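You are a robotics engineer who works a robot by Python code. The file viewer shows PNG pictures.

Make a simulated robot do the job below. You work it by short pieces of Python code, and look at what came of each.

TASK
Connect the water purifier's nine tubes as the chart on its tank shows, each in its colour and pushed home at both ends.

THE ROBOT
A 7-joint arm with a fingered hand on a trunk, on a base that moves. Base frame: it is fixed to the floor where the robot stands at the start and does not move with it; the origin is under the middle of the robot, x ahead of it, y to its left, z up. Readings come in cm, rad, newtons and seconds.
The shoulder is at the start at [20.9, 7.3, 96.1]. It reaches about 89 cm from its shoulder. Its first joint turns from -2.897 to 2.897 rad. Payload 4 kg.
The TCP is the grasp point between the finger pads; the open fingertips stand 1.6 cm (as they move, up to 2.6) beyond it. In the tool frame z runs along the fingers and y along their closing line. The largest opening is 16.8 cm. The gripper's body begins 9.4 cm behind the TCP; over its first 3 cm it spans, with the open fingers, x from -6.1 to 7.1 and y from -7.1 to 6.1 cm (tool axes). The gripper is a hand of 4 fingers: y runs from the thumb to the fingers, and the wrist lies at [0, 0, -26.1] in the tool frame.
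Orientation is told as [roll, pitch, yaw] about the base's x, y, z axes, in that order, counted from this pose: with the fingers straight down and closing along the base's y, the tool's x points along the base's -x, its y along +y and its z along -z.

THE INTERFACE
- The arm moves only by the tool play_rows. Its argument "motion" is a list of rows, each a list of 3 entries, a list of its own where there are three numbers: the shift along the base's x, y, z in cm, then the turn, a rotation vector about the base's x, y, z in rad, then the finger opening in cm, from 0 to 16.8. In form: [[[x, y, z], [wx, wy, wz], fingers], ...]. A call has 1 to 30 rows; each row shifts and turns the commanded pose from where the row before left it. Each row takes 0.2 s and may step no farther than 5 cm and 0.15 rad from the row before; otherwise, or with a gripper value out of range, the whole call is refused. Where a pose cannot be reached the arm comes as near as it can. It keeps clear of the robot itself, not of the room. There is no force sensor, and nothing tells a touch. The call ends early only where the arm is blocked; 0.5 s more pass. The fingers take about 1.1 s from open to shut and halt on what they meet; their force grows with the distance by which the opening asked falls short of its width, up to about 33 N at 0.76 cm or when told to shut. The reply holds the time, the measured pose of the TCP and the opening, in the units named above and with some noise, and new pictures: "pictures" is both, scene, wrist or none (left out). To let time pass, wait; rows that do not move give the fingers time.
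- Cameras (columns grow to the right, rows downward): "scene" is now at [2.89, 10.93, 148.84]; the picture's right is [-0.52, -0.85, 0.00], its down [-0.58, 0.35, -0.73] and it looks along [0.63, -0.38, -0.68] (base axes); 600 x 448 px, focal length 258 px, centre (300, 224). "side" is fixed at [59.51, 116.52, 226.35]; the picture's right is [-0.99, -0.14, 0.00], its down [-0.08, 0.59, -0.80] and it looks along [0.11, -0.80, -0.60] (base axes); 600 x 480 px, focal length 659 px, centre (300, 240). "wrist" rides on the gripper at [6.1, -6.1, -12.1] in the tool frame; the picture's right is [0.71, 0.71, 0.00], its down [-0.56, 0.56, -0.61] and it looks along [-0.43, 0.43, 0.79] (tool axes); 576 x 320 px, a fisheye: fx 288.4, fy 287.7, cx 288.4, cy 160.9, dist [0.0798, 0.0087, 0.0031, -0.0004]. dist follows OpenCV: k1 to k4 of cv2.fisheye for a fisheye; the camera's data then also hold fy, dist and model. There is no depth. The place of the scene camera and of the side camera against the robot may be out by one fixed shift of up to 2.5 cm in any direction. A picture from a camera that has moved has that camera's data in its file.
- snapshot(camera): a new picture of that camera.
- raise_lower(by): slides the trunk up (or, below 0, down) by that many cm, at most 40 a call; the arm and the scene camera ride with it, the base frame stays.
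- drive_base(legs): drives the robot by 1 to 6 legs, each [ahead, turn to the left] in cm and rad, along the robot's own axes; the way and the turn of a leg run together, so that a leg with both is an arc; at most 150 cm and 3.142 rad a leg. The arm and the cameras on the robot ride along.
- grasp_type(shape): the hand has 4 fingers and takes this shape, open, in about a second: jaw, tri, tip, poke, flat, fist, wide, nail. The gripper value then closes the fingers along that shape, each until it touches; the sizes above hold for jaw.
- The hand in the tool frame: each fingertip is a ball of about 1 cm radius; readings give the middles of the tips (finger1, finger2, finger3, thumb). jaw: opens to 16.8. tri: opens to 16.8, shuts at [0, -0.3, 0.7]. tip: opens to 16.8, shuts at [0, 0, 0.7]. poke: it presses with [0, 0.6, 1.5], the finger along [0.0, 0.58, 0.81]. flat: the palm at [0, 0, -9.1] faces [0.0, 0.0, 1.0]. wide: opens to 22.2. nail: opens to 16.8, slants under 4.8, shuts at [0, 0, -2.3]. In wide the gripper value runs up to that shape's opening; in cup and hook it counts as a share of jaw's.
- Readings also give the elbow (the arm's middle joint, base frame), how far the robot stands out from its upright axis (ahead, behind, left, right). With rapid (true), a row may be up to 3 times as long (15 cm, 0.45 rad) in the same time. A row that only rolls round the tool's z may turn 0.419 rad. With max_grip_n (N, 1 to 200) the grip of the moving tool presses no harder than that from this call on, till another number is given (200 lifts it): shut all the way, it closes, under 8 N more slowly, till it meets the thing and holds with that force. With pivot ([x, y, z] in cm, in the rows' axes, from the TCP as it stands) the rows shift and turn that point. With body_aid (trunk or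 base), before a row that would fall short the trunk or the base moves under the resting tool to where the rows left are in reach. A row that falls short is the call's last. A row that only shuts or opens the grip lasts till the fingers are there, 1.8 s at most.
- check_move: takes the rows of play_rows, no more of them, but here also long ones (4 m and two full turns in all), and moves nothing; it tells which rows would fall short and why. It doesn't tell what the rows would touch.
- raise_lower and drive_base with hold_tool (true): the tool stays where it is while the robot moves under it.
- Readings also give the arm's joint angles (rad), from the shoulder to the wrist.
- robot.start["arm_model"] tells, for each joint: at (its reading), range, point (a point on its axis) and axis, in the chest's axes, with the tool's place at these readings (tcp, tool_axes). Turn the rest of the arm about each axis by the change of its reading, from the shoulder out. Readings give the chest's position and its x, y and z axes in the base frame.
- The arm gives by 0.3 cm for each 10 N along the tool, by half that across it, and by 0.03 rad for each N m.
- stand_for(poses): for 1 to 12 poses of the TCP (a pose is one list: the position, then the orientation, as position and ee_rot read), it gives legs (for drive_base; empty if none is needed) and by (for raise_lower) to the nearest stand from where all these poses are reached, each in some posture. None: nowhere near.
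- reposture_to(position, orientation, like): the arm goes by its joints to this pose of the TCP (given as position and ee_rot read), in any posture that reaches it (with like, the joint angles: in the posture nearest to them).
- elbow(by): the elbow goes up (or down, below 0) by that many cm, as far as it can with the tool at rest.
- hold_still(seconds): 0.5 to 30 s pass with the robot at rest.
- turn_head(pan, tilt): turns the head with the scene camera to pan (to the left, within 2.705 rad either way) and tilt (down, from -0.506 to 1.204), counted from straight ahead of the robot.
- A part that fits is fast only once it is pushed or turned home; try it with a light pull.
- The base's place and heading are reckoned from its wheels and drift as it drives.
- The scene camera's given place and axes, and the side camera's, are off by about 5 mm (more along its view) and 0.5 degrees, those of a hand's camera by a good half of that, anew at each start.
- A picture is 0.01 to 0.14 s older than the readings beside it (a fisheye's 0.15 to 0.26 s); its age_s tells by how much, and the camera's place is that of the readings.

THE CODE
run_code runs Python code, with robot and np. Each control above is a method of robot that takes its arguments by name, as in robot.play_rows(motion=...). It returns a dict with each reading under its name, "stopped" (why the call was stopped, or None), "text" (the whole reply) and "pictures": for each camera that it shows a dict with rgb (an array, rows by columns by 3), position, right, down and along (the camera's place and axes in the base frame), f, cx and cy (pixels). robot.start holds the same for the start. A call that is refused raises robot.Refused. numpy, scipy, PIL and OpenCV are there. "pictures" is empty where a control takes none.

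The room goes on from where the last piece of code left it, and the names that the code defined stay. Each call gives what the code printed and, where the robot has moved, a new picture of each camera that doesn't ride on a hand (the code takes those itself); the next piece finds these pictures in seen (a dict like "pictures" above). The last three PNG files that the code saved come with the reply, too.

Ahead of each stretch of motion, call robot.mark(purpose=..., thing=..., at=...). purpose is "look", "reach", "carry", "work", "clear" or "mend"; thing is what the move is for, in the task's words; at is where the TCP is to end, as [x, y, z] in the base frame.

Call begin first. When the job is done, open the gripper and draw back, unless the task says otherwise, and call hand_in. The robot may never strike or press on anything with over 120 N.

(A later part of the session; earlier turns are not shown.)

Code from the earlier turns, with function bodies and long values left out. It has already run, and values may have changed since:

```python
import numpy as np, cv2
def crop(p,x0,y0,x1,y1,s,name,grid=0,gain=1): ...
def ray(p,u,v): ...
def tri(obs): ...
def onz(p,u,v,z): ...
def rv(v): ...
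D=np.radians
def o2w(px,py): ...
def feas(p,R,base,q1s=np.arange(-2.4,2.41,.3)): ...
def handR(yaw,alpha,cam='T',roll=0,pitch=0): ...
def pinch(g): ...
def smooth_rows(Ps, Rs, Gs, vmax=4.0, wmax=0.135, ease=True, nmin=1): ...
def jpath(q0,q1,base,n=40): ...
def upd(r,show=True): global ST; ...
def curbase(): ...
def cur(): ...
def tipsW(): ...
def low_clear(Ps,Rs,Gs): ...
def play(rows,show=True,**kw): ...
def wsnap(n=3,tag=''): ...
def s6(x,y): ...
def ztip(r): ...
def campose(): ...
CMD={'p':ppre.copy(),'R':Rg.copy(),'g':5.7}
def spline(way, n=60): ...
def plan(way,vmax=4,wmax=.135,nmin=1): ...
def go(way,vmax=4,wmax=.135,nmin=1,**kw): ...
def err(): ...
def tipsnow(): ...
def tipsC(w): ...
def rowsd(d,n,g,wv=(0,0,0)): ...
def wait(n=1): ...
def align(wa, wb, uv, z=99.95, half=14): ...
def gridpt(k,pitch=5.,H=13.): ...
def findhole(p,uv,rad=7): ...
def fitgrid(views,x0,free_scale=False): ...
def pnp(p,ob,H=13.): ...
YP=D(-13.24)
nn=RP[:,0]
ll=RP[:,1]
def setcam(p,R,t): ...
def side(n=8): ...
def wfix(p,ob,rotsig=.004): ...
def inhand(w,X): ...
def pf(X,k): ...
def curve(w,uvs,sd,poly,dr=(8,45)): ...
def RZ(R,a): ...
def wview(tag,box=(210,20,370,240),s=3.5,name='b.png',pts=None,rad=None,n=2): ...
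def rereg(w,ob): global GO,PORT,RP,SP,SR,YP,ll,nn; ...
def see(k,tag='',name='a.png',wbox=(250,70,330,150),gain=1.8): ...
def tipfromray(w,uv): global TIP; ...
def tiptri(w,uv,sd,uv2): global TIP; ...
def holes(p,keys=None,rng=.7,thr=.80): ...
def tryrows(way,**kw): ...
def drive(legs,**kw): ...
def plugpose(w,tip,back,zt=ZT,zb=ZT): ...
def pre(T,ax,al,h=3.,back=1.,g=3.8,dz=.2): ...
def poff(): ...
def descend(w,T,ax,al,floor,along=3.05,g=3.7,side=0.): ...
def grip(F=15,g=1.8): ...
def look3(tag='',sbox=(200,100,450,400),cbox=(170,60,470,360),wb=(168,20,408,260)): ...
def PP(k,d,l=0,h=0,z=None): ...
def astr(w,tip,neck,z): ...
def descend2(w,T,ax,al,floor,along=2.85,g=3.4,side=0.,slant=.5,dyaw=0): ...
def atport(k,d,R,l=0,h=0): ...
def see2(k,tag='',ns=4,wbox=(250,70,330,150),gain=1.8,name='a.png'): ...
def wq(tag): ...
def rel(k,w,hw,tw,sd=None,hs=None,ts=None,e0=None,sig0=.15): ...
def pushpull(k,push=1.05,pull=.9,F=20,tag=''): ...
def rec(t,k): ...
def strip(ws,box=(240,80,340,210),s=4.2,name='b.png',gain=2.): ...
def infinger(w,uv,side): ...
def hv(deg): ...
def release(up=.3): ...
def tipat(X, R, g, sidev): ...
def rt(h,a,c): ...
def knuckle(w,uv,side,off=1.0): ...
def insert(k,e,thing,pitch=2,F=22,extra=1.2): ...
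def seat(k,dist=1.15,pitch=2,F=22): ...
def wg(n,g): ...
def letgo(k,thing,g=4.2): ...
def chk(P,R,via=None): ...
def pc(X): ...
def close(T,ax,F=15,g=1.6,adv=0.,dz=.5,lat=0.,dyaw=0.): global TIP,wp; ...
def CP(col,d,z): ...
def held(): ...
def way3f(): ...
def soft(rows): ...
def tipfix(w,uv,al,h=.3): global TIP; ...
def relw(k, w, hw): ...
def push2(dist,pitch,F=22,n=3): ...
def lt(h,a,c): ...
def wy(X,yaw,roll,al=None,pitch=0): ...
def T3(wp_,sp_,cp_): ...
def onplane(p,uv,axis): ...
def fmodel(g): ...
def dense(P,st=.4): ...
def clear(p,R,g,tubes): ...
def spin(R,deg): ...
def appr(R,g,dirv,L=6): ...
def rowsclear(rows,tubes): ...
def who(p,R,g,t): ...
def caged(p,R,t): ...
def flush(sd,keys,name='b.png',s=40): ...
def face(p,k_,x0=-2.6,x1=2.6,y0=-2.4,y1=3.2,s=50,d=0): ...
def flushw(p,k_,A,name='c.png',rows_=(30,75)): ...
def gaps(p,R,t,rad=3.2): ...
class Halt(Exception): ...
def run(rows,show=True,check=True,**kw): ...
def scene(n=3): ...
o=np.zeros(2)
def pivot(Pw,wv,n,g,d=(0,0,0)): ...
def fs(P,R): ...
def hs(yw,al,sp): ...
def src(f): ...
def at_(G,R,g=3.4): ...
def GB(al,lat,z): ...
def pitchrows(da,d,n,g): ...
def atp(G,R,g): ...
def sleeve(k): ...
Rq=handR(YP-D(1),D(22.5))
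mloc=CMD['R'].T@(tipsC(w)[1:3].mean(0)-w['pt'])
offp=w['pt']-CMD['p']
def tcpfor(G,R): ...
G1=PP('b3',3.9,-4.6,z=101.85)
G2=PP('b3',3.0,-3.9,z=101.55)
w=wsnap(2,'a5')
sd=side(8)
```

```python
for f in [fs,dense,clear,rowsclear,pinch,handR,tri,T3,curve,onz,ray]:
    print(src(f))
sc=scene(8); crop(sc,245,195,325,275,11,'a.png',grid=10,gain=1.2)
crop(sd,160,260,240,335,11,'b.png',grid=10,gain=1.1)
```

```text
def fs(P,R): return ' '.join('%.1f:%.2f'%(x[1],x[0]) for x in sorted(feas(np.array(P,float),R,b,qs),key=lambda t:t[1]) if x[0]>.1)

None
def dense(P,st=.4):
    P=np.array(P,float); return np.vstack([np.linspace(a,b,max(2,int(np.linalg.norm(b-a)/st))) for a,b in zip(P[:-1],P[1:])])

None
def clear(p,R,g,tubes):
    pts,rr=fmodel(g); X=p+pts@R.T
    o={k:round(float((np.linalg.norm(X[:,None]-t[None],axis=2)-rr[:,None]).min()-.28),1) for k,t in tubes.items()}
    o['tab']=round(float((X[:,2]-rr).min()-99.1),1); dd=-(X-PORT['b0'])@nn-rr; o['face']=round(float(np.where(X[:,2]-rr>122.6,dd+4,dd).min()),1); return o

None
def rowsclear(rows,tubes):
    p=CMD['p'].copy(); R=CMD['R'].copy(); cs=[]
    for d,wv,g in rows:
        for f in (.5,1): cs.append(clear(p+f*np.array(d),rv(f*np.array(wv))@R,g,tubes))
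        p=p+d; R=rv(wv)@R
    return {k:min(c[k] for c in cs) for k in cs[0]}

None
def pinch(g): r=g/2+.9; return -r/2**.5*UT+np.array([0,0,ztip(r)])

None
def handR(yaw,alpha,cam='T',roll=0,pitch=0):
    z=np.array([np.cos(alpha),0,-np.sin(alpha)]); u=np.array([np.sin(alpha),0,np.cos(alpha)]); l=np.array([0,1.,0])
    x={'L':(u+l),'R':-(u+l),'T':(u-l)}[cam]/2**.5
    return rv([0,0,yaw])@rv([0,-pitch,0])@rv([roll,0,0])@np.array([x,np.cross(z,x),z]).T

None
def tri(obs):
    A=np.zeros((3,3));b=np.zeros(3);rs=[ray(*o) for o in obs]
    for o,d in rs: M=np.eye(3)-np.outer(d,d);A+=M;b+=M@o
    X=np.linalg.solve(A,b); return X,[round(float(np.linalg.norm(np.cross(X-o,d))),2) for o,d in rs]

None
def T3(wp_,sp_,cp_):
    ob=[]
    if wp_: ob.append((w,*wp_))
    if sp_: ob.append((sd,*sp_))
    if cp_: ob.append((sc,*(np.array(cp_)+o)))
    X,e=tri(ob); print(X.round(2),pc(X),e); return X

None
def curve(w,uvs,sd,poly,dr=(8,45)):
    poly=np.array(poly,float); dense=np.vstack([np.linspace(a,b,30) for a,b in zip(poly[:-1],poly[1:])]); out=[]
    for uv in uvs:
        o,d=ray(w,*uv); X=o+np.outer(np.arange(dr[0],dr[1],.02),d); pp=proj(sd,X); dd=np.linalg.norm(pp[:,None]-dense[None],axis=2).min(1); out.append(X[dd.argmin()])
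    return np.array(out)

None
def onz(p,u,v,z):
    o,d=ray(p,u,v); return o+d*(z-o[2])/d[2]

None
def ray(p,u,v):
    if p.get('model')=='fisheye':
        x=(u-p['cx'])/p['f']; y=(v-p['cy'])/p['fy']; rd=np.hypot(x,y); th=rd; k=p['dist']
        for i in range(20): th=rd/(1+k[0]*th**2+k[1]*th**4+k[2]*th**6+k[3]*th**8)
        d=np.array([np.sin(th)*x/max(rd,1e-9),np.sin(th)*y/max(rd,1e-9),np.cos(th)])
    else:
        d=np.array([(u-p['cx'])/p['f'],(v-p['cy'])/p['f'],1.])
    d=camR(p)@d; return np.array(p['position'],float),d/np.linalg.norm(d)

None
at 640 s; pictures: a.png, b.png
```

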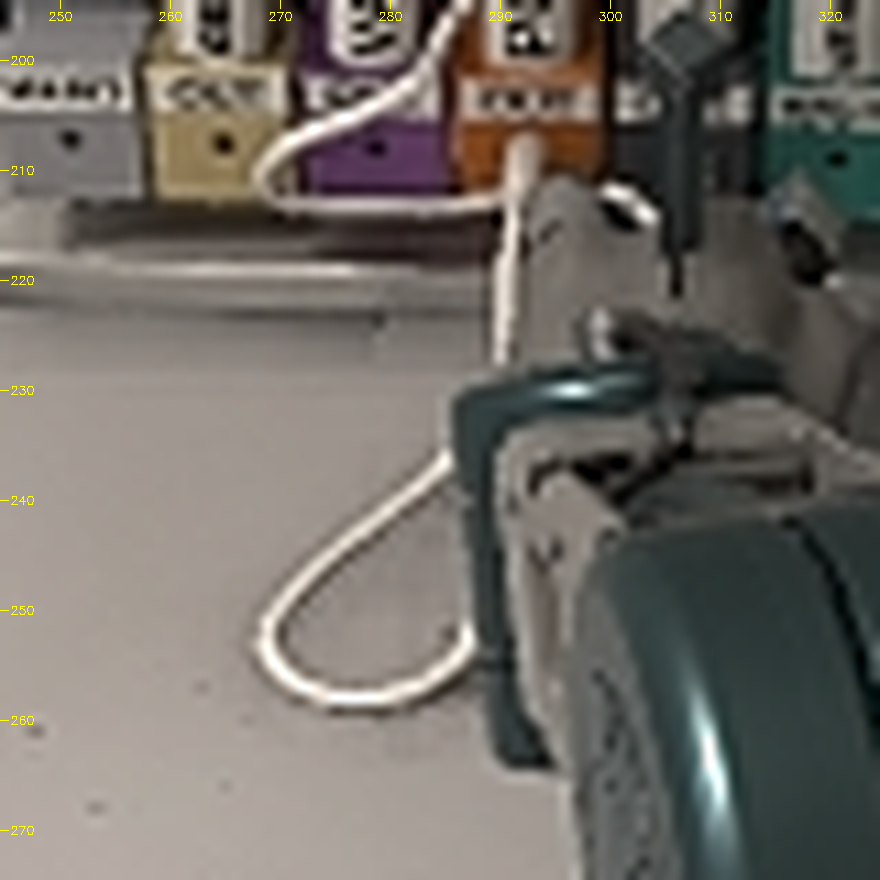

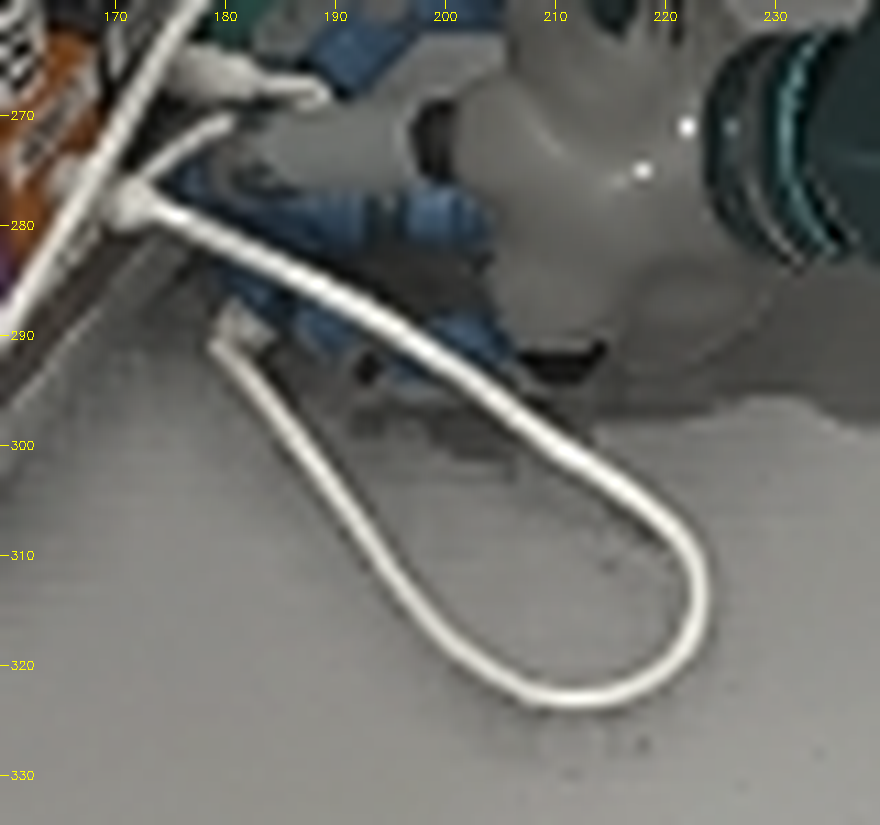

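```python
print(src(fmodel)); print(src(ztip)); print(o)
polyS=[(173,278),(185,284),(196,290),(206,297.5),(215,304),(221,308.5),(223,314),(221,319.5),(217,322),(212,323),(206,321.5),(200,317.5),(195,311.5),(190,304),(185,297),(179.5,291)]
uvC=[(291,214),(290.4,220),(290.3,226),(288,250),(286,254.5),(282,257),(277,258),(271,256.5),(268.7,252.5),(271,248),(277,242.5),(285,236.5)]
C=curve(sc,[np.array(x)+o for x in uvC],sd,polyS,dr=(70,130))
for x in C: print(pf(x,'b3').round(1))
```

```text
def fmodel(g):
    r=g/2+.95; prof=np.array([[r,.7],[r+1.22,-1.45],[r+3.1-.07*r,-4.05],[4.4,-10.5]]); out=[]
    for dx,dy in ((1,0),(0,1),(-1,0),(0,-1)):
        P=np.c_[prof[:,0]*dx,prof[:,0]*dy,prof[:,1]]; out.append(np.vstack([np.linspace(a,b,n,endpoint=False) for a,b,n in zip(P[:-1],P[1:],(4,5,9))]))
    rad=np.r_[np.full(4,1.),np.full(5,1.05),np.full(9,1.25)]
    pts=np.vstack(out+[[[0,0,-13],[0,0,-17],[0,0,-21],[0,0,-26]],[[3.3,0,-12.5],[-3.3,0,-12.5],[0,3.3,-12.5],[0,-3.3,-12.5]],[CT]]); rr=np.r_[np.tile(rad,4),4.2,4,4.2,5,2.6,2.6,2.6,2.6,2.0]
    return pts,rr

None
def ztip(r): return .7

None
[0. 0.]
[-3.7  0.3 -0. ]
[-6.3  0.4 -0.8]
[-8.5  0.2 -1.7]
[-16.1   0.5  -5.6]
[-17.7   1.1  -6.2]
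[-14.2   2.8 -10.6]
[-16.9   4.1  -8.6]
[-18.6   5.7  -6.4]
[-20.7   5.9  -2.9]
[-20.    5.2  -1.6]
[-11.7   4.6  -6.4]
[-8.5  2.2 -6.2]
at 640 s; pictures: none, as the robot has not moved
```

```python
def Q(d,l,z): return PP('b3',d,l,z=z)
FIX=dense([Q(2.8,0,106.05),Q(3.7,.3,106),Q(6.3,.4,105.25),Q(8.5,.3,104.4),Q(12,.3,102.7),Q(16.1,.5,100.5),Q(17.7,1.1,99.85),Q(19,3,99.5)])
LOO=dense([Q(19,3,99.5),Q(18.6,5.7,99.5),Q(16,6.8,99.5),Q(11.7,4.6,99.5),Q(8.5,2.2,99.5),Q(5.3,.1,99.5),Q(2.8,-1.6,99.7)])
R1=handR(YP-D(3),D(27)); R2=handR(YP-D(15),D(35)); R3=handR(YP-D(29),D(39))
way=[(at_(Q(6.5,-5.8,102.8),R1,1.),R1,1.0),(at_(Q(11,-4,106.5),R1,2),R1,2.0),(at_(Q(12.5,1.5,107),R2,3),R2,3.0),(at_(Q(11.3,5.2,103.2),R3,3.2),R3,3.2)]
rows=plan(way,3,.11); print(len(rows),rowsclear(rows,{'fix':FIX,'loo':LOO}), rowsclear(rows[:0]+rows,{'fix':FIX}))
p=CMD['p'].copy();R=CMD['R'].copy()
for d,wv,g in rows:
    p=p+d;R=rv(wv)@R; print(clear(p,R,g,{'fix':FIX,'loo':LOO}))
print(robot.check_move(motion=rows)['text'][:200])
```

```text
10 {'fix': 1.2, 'loo': 2.2, 'tab': 0.8, 'face': 1.6} {'fix': 1.2, 'tab': 0.8, 'face': 1.6}
{'fix': 1.2, 'loo': 2.5, 'tab': 1.1, 'face': 2.2}
{'fix': 1.2, 'loo': 4.3, 'tab': 2.6, 'face': 4.5}
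{'fix': 1.8, 'loo': 6.1, 'tab': 4.2, 'face': 6.5}
{'fix': 3.0, 'loo': 7.1, 'tab': 5.9, 'face': 8.2}
{'fix': 2.4, 'loo': 6.8, 'tab': 6.6, 'face': 8.8}
{'fix': 2.5, 'loo': 6.6, 'tab': 6.8, 'face': 9.0}
{'fix': 3.0, 'loo': 6.3, 'tab': 6.9, 'face': 9.2}
{'fix': 2.5, 'loo': 5.4, 'tab': 6.0, 'face': 8.8}
{'fix': 1.9, 'loo': 3.8, 'tab': 4.2, 'face': 8.0}
{'fix': 1.8, 'loo': 2.5, 'tab': 3.1, 'face': 7.5}
would fall short: row 10 (row 10: the arm can't take that pose from this posture; short by 1.3 cm and 0.052 rad; no clear posture reaches the last pose from here; it does with the base 10.0 cm ahead a
at 640 s; pictures: scene, side
```

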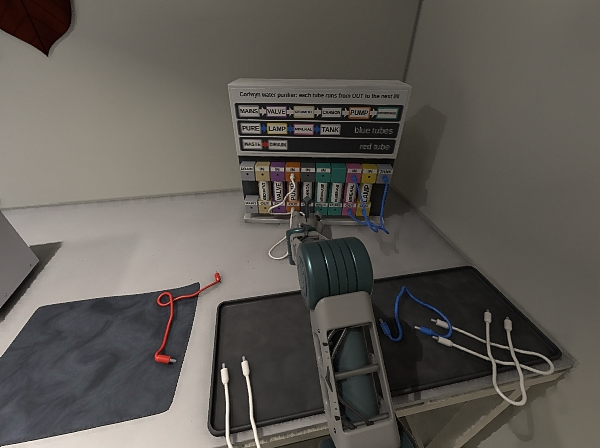

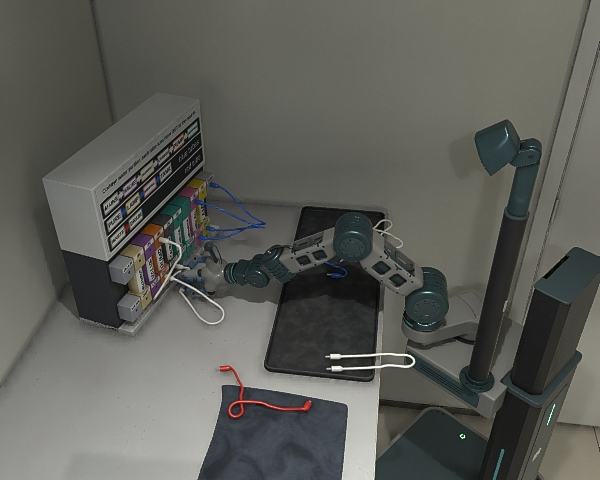

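```python
for dy in (-24,-20,-16):
    R3=handR(YP+D(dy),D(39)); R4=handR(YP+D(10),D(38)); R5=handR(YP+D(50),D(38))
    way=[(at_(Q(6.5,-5.8,102.8),R1,1.),R1,1.0),(at_(Q(11,-4,106.5),R1,2),R1,2.0),(at_(Q(12.5,1.5,107),R2,3),R2,3.0),(at_(Q(11.3,5.2,103.2),R3,3.2),R3,3.2),(at_(Q(10.3,3.9,100.2),R3,3.2),R3,3.2),(at_(Q(11,2.8,100.2),R4,3.2),R4,3.2),(at_(Q(12.3,.5,100.2),R5,3.2),R5,3.2),(at_(Q(8,6,100.2),R5,3.2),R5,3.2)]
    rows=plan(way,4,.135); print(dy,len(rows),robot.check_move(motion=rows[:30])['text'][:250])
    print(clear(*way[3],{'fix':FIX,'loo':LOO}),clear(*way[4],{'fix':FIX,'loo':LOO}))
```

```text
-24 19 every row is in reach
fingertips at the last pose, as now bent (base frame): [[109.4, -12.5, 102.4], [108.3, -13.4, 100.8], [107.1, -11.7, 100.8], [108.1, -10.7, 102.5]]
{'fix': 1.8, 'loo': 2.5, 'tab': 3.1, 'face': 7.5} {'fix': -0.4, 'loo': 0.4, 'tab': 0.1, 'face': 6.5}
-20 19 every row is in reach
fingertips at the last pose, as now bent (base frame): [[109.3, -12.6, 102.4], [108.2, -13.4, 100.8], [107.0, -11.7, 100.9], [108.1, -10.8, 102.5]]
{'fix': 1.9, 'loo': 2.5, 'tab': 3.1, 'face': 7.6} {'fix': -0.3, 'loo': 0.3, 'tab': 0.1, 'face': 6.6}
-16 18 every row is in reach
fingertips at the last pose, as now bent (base frame): [[109.3, -12.5, 102.4], [108.2, -13.4, 100.8], [107.0, -11.7, 100.8], [108.1, -10.8, 102.4]]
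{'fix': 1.9, 'loo': 2.5, 'tab': 3.1, 'face': 7.6} {'fix': -0.3, 'loo': 0.3, 'tab': 0.1, 'face': 6.6}
at 640 s; pictures: scene, side
```

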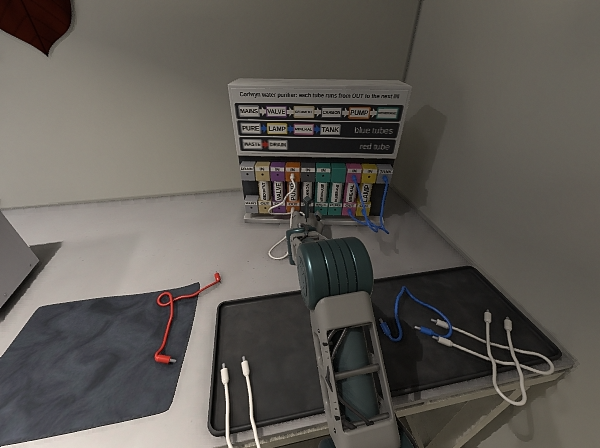

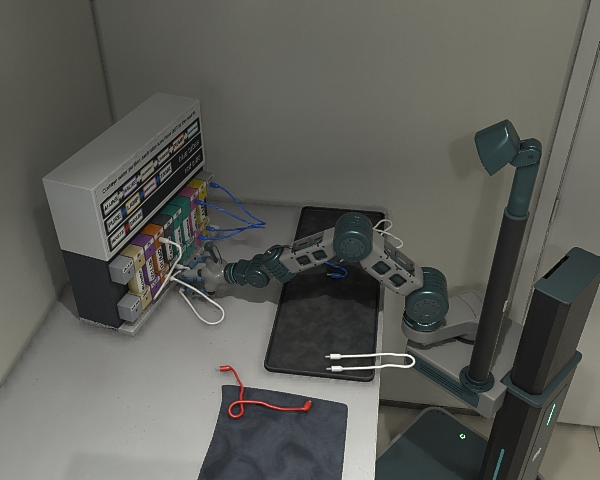

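```python
R3=handR(YP+D(-23),D(39))
way=[(at_(Q(6.5,-5.8,102.8),R1,1.),R1,1.0),(at_(Q(11,-4,106.5),R1,2),R1,2.0),(at_(Q(12.5,1.5,107),R2,3),R2,3.0),(at_(Q(11.3,5.2,103.0),R3,3.2),R3,3.2)]
robot.mark(purpose='mend',thing='white tube, loose leg',at=way[-1][0].tolist())
r=go(way,3,.11,show=False)
w=wview('a6',box=(110,0,470,320),s=2.6,name='a.png')
print([pf(x,'b3').round(2) for x in tipsC(w)])
sd=side(8); crop(sd,93,206,293,366,5,'c.png',grid=20,gain=1.2)
```

```text
[array([-10.08,   2.41,  -0.26]), array([-12.2 ,   3.35,  -3.11]), array([-10.76,   6.55,  -3.12]), array([-8.67,  5.61, -0.37])]
at 642 s; pictures: scene, side, a.png, c.png
```

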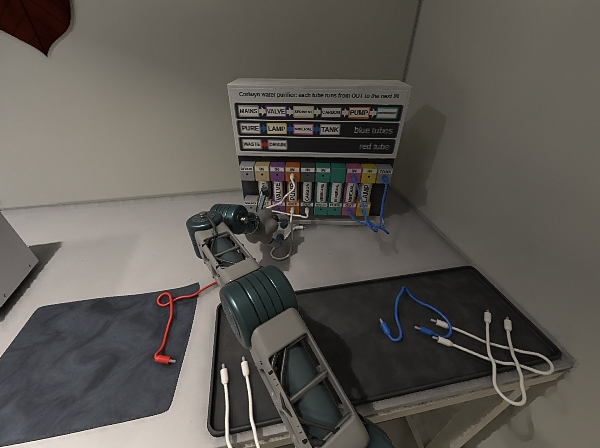

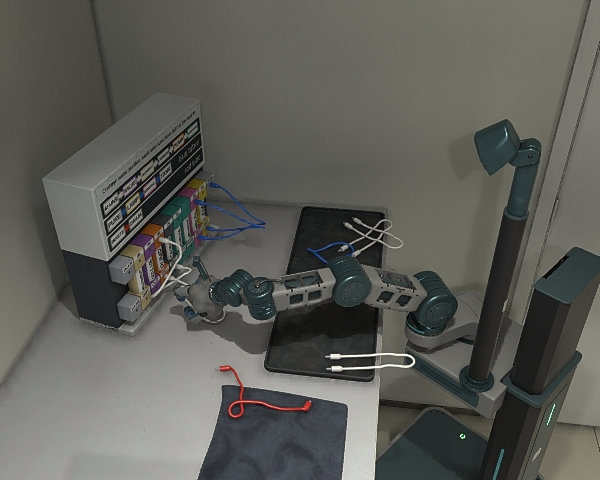

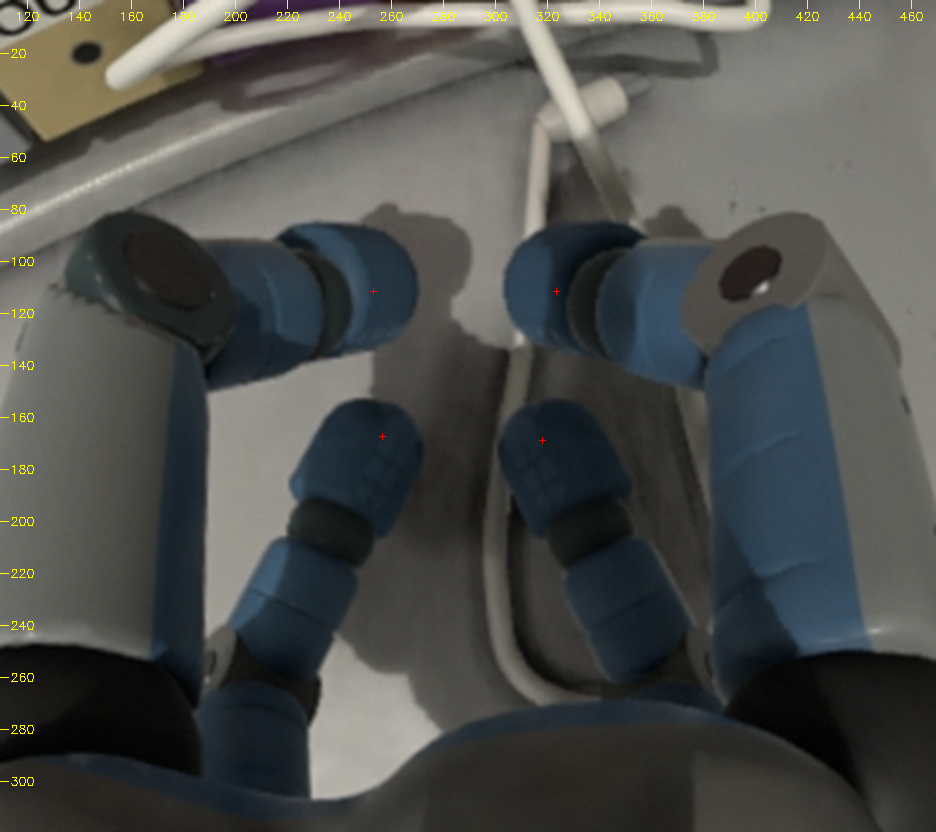

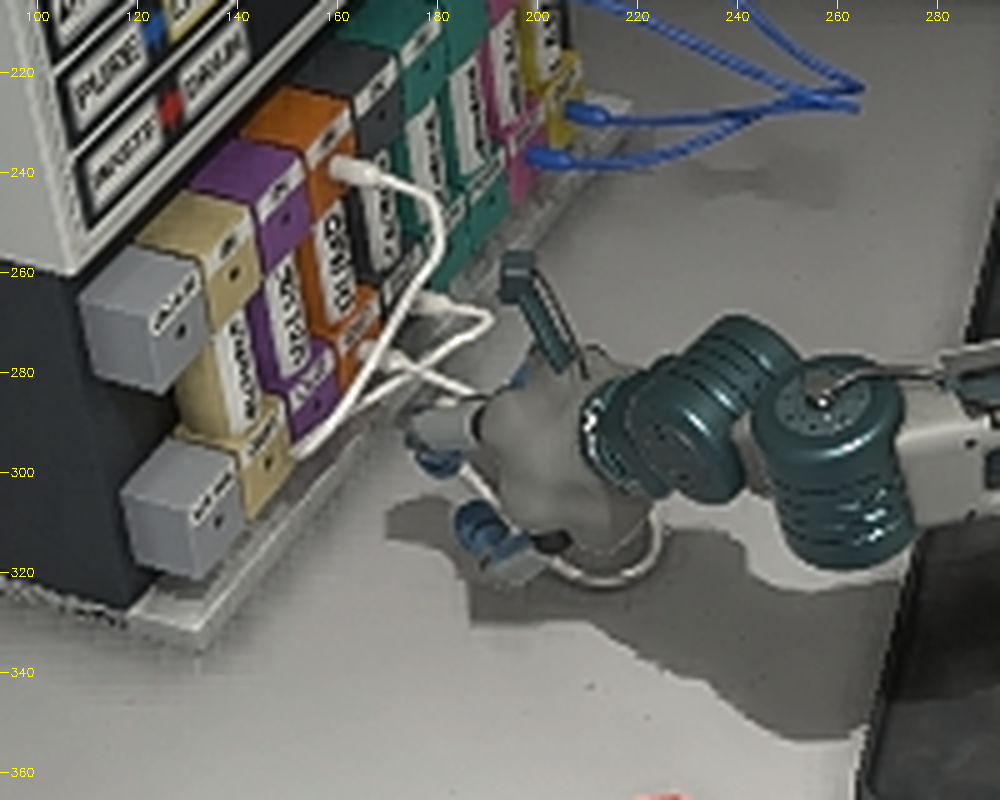

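```python
LO=[onz(w,*uv,99.42) for uv in [(318,48),(316,80),(309,140),(302,180),(300,220),(305,250),(320,266),(345,268)]]
for x in LO: print(pf(x,'b3').round(2))
print(pf(onz(w,360,31,99.75),'b3'))
for uv,z in [((320,15),105.7),((352,80),104.8),((373,150),103),((382,195),101.5)]: print(pf(onz(w,*uv,z),'b3').round(2))
print('cmd-act',pf(CMD['p'],'b3')-pf(w['pt'],'b3'))
```

```text
[-2.74 -1.43 -6.63]
[-5.36 -0.02 -6.63]
[-9.55  2.46 -6.63]
[-11.99   4.07  -6.63]
[-14.45   5.28  -6.63]
[-16.43   5.77  -6.63]
[-17.82   5.28  -6.63]
[-18.65   3.8   -6.63]
[-2.61 -5.33 -6.3 ]
[-4.4  -0.12 -0.35]
[-8.61 -0.2  -1.25]
[-12.46  -0.11  -3.05]
[-15.12   0.06  -4.55]
cmd-act [0.1  0.28 0.11]
at 642 s; pictures: none, as the robot has not moved
```

```python
g=3.2; R4=handR(YP+D(5),D(38)); R5=handR(YP+D(32),D(38))
off=np.array([0,0,.08])
way=[(at_(Q(11.0,4.2,101.3),R3,g),R3,g),(at_(Q(10.8,3.45,100.35),R3,g)+off,R3,g),(at_(Q(10.9,3.3,100.12),handR(YP-D(15),D(38)),g)+off,handR(YP-D(15),D(38)),g),(at_(Q(11.2,2.9,100.12),R4,g)+off,R4,g),(at_(Q(11.8,2.0,100.12),R5,g)+off,R5,g)]
robot.mark(purpose='mend',thing='white tube, loose leg',at=way[-1][0].tolist())
r=go(way,1.5,.1,show=False)
w=wview('a7',box=(110,0,470,320),s=2.6,name='a.png')
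print([pf(x,'b3').round(2) for x in tipsC(w)])
sd=side(8); crop(sd,93,206,293,366,5,'c.png',grid=20,gain=1.2)
sc=scene(8); crop(sc,235,175,345,275,8,'b.png',grid=10,gain=1.2)
```

```text
[array([-9.13,  1.55, -2.88]), array([-10.96,   0.41,  -5.75]), array([-12.89,   3.45,  -5.86]), array([-10.94,   4.54,  -2.99])]
at 646 s; pictures: scene, side, a.png, c.png, b.png
```

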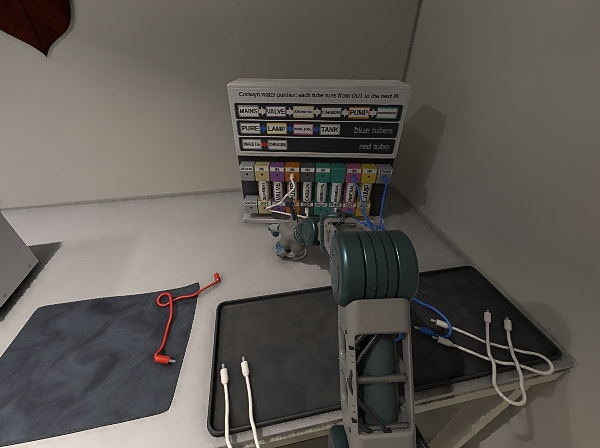

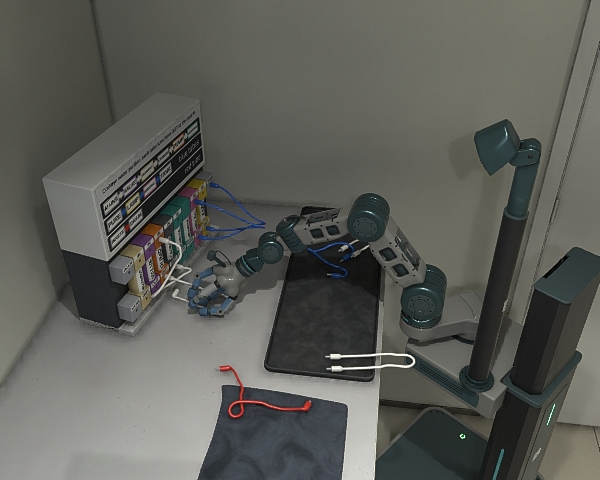

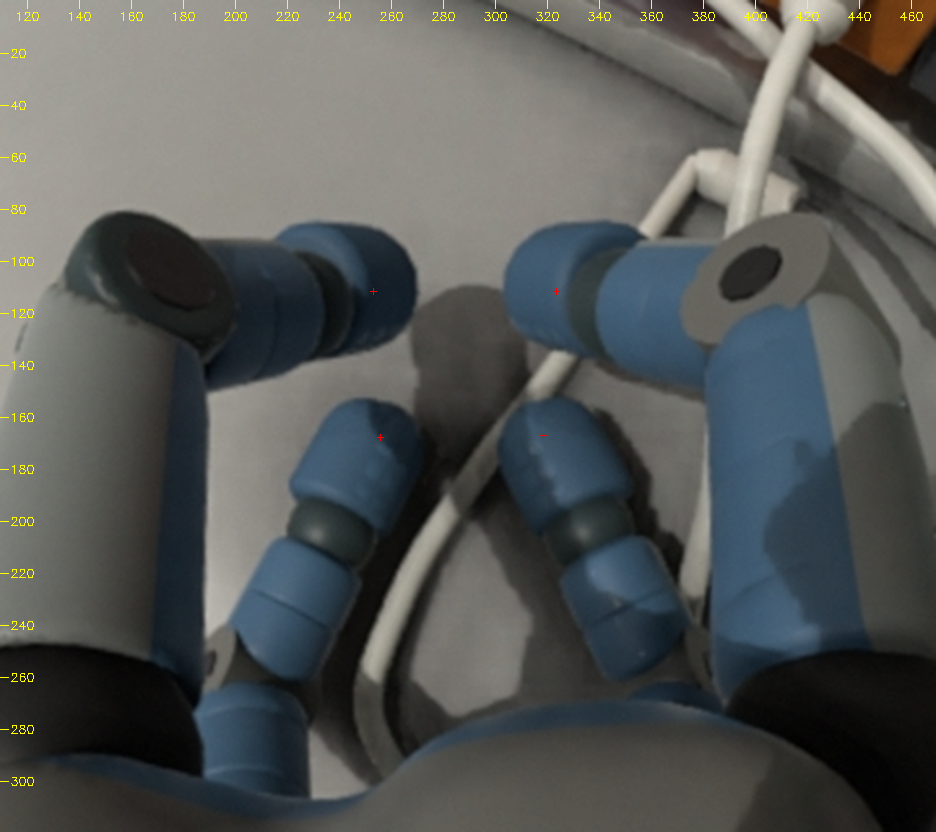

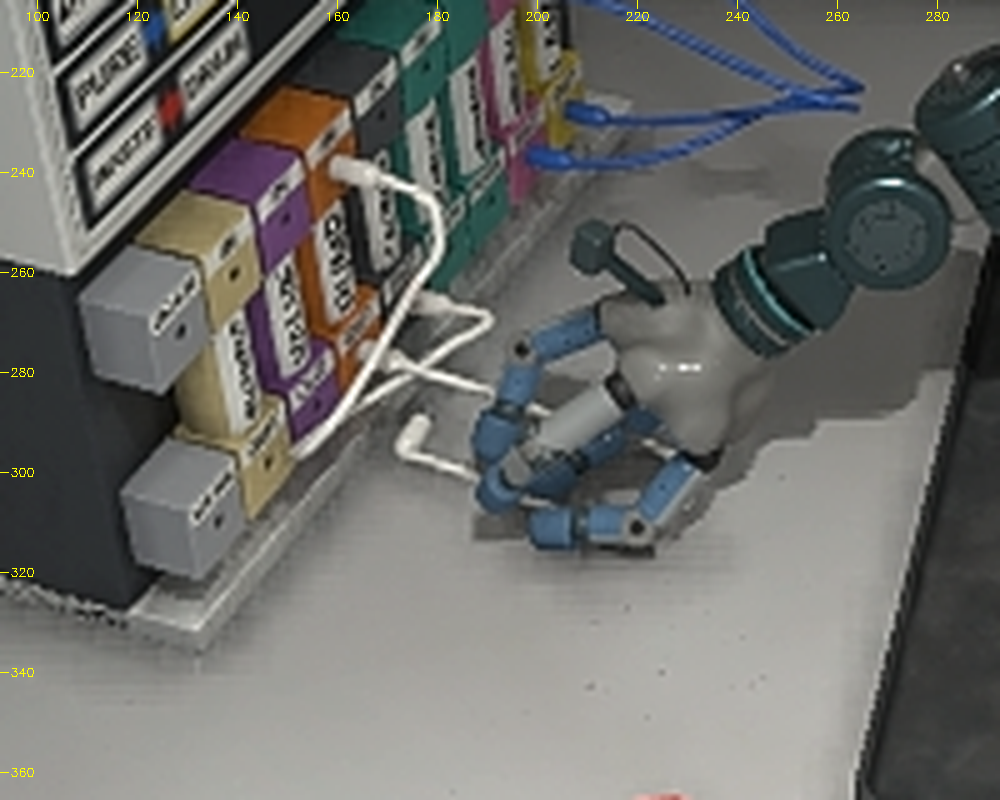

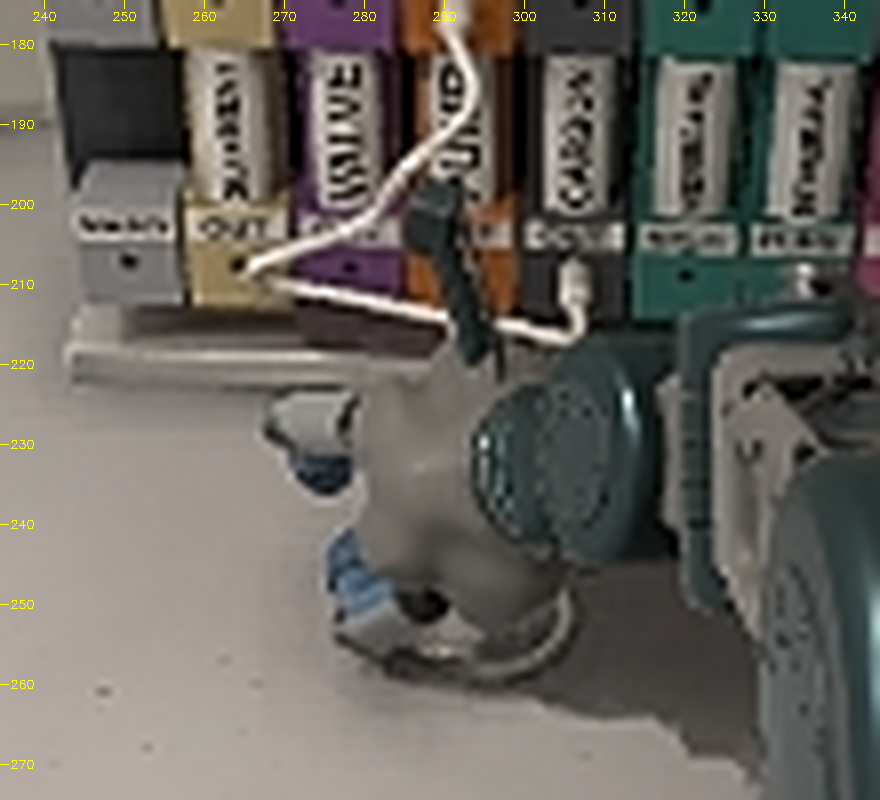

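```python
R6=handR(YP+D(48),D(38)); R7=handR(YP+D(64),D(38))
way=[(at_(Q(11.6,1.4,100.12),R6,g)+off*0,R6,g),(at_(Q(11.3,0.8,100.12),R7,g)+off*0,R7,g)]
robot.mark(purpose='mend',thing='white tube, loose leg',at=way[-1][0].tolist())
r=go(way,1.5,.1,show=False)
w=wview('a8',box=(110,0,470,320),s=2.6,name='a.png')
print([pf(x,'b3').round(2) for x in tipsC(w)])
sd=side(8); crop(sd,93,206,293,366,5,'c.png',grid=20,gain=1.2)
sc=scene(8); crop(sc,235,175,345,275,8,'b.png',grid=10,gain=1.2)
```

```text
[array([-8.71,  1.69, -3.03]), array([-9.66, -0.24, -5.91]), array([-12.82,   1.34,  -5.98]), array([-11.83,   3.27,  -3.15])]
at 648 s; pictures: scene, side, a.png, c.png, b.png
```

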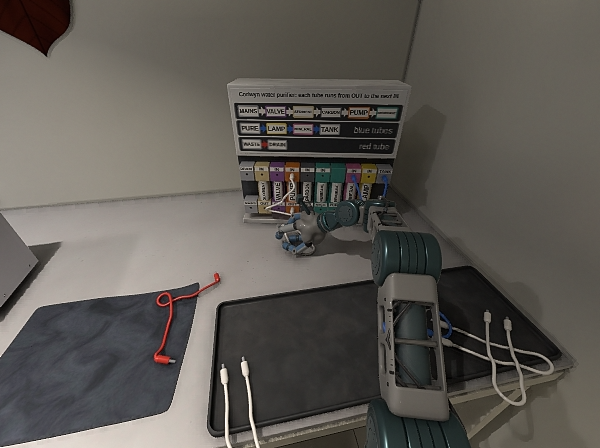

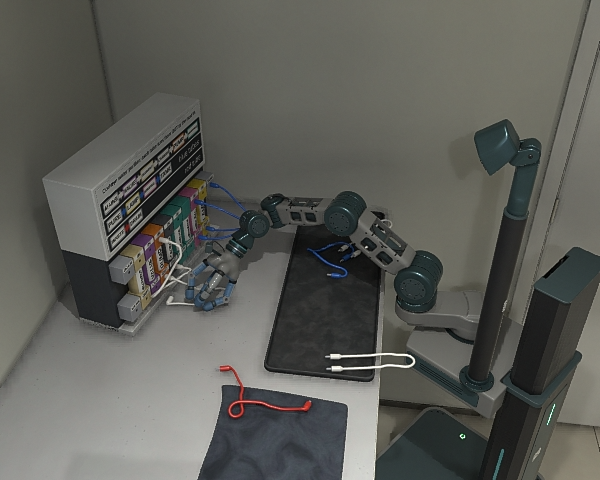

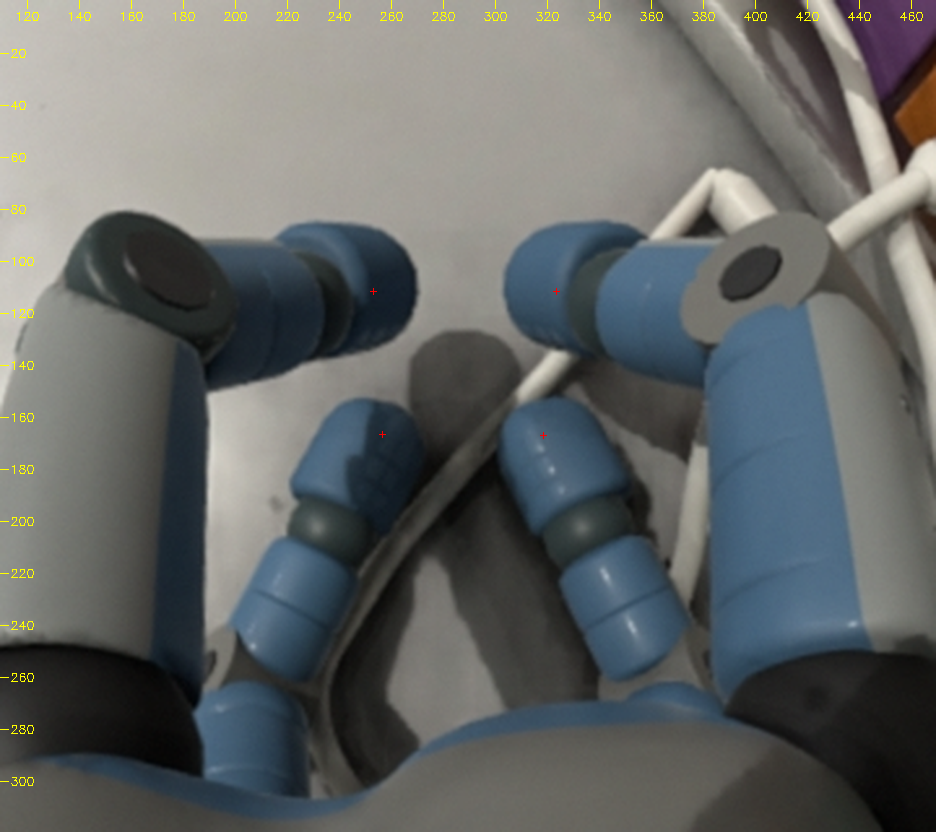

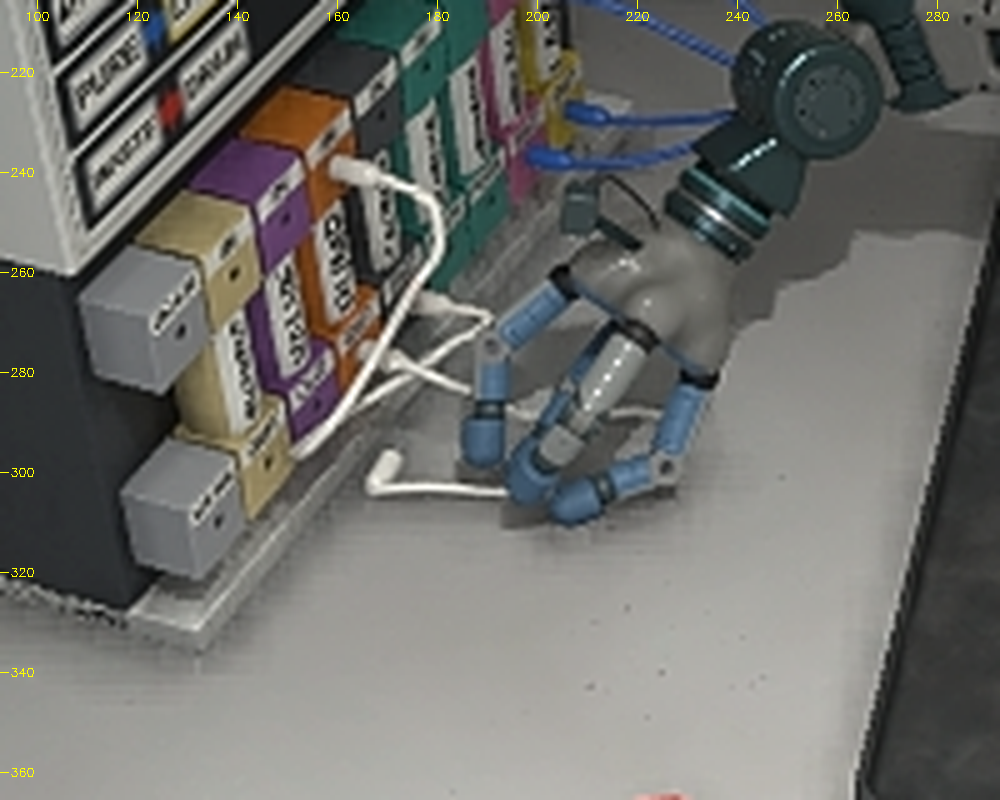

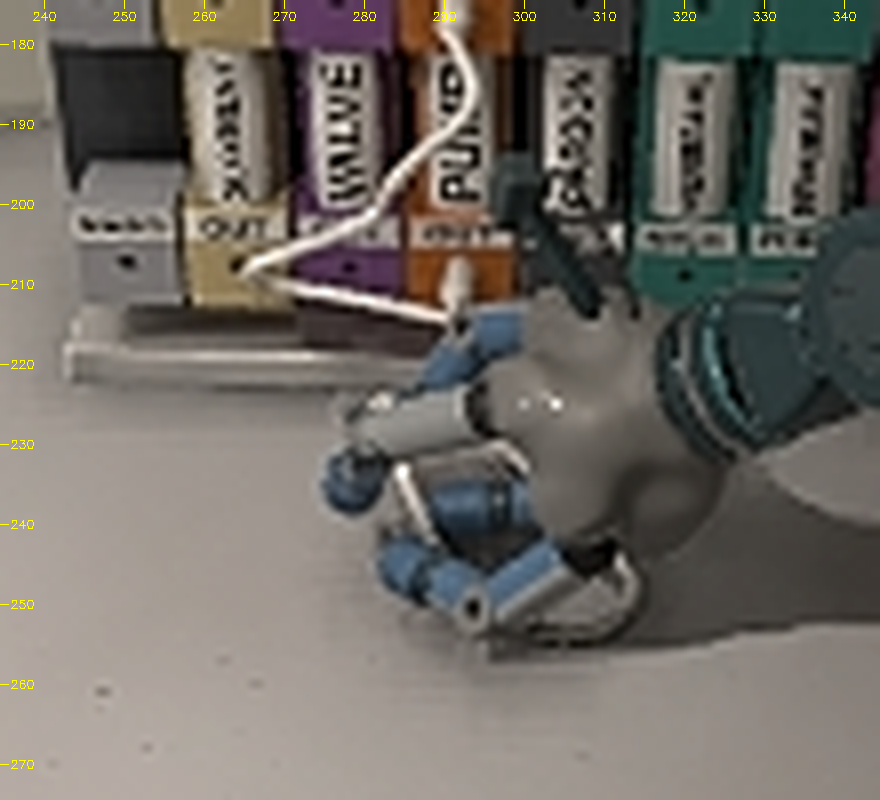

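```python
for uv in [(383,68),(360,93),(320,142),(285,185),(250,230),(232,270),(235,295)]: print(uv,pf(onz(w,*uv,99.45),'b3').round(2))
print('fixed')
for uv,z in [((465,70),106),((432,92),105.3),((378,170),101.5),((372,225),99.8)]: print(uv,pf(onz(w,*uv,z),'b3').round(2))
print('side')
for uv,z in [((167,303),99.6),((171,296.5),99.75),((190,304),99.45),((215,288),99.5),((223,288),99.5)]: print(uv,pf(onz(sd,*uv,z),'b3').round(2))
print('scene')
for uv,z in [((300,253),99.5),((309,252.5),99.5),((313.5,248),99.5),((312,244),99.5),((285,233),99.45),((288,241),99.45)]: print(uv,pf(onz(sc,*uv,z),'b3').round(2))
pts,rr=fmodel(g); X=w['pt']+pts@w['Rt'].T
for i in range(4): print(pf(X[18*i+9],'b3').round(1))
```

```text
(383, 68) [-2.2   4.06 -6.6 ]
(360, 93) [-4.74  3.05 -6.6 ]
(320, 142) [-8.72  1.21 -6.6 ]
(285, 185) [-11.79  -0.23  -6.6 ]
(250, 230) [-14.75  -1.71  -6.6 ]
(232, 270) [-16.67  -3.34  -6.6 ]
(235, 295) [-17.14  -4.71  -6.6 ]
fixed
(465, 70) [-2.66 -0.18 -0.05]
(432, 92) [-4.44 -0.29 -0.75]
(378, 170) [-7.15 -2.01 -4.55]
(372, 225) [-8.39 -4.58 -6.25]
side
(167, 303) [-1.91  3.78 -6.45]
(171, 296.5) [-1.68  1.1  -6.3 ]
(190, 304) [-8.07  1.68 -6.6 ]
(215, 288) [-11.57  -6.97  -6.55]
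(223, 288) [-13.74  -7.8   -6.55]
scene
(300, 253) [-16.37  -3.44  -6.55]
(309, 252.5) [-16.01  -6.32  -6.55]
(313.5, 248) [-13.74  -7.78  -6.55]
(312, 244) [-11.72  -7.29  -6.55]
(285, 233) [-6.03  2.26 -6.6 ]
(288, 241) [-10.43   0.87  -6.6 ]
[-7.9 -1.4  1.4]
[-10.   -5.7  -4.7]
[-17.   -2.3  -4.7]
[-14.9   2.    1.4]
at 648 s; pictures: none, as the robot has not moved
```

```python
R8=handR(YP+D(67),D(38))
p1=at_(Q(11.3,0.6,100.1),R7,1.0)
robot.mark(purpose='mend',thing='white tube, loose leg',at=at_(Q(12.6,-2.6,100.5),R8,1.0).tolist())
dp=p1-CMD['p']
r=run(rowsd(dp*.45,1,2.2)+rowsd(dp*.55,1,1.0)+rowsd([0,0,0],1,.5),max_grip_n=10,show=False); held()
w=wview('a9',box=(110,0,470,320),s=2.6,name='b.png'); print([pf(x,'b3').round(2) for x in tipsC(w)])
r=go([(at_(Q(12.6,-2.6,100.45),R8,1.0),R8,.5)],1.2,.08,show=False); held()
w=wview('a10',box=(110,0,470,320),s=2.6,name='a.png')
print([pf(x,'b3').round(2) for x in tipsC(w)])
sd=side(8); crop(sd,93,206,293,366,5,'c.png',grid=20,gain=1.2)
```

```text
t 649.3 d 1.75 g 0.53
[array([-10.1 ,   0.96,  -4.29]), array([-10.74,  -0.05,  -5.69]), array([-12.28,   0.77,  -5.8 ]), array([-11.83,   1.79,  -4.36])]
t 650.6 d 1.77 g 0.41
[array([-11.46,  -2.12,  -4.09]), array([-12.02,  -3.13,  -5.63]), array([-13.64,  -2.42,  -5.58]), array([-13.23,  -1.38,  -4.14])]
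at 651 s; pictures: scene, side, b.png, a.png, c.png
```

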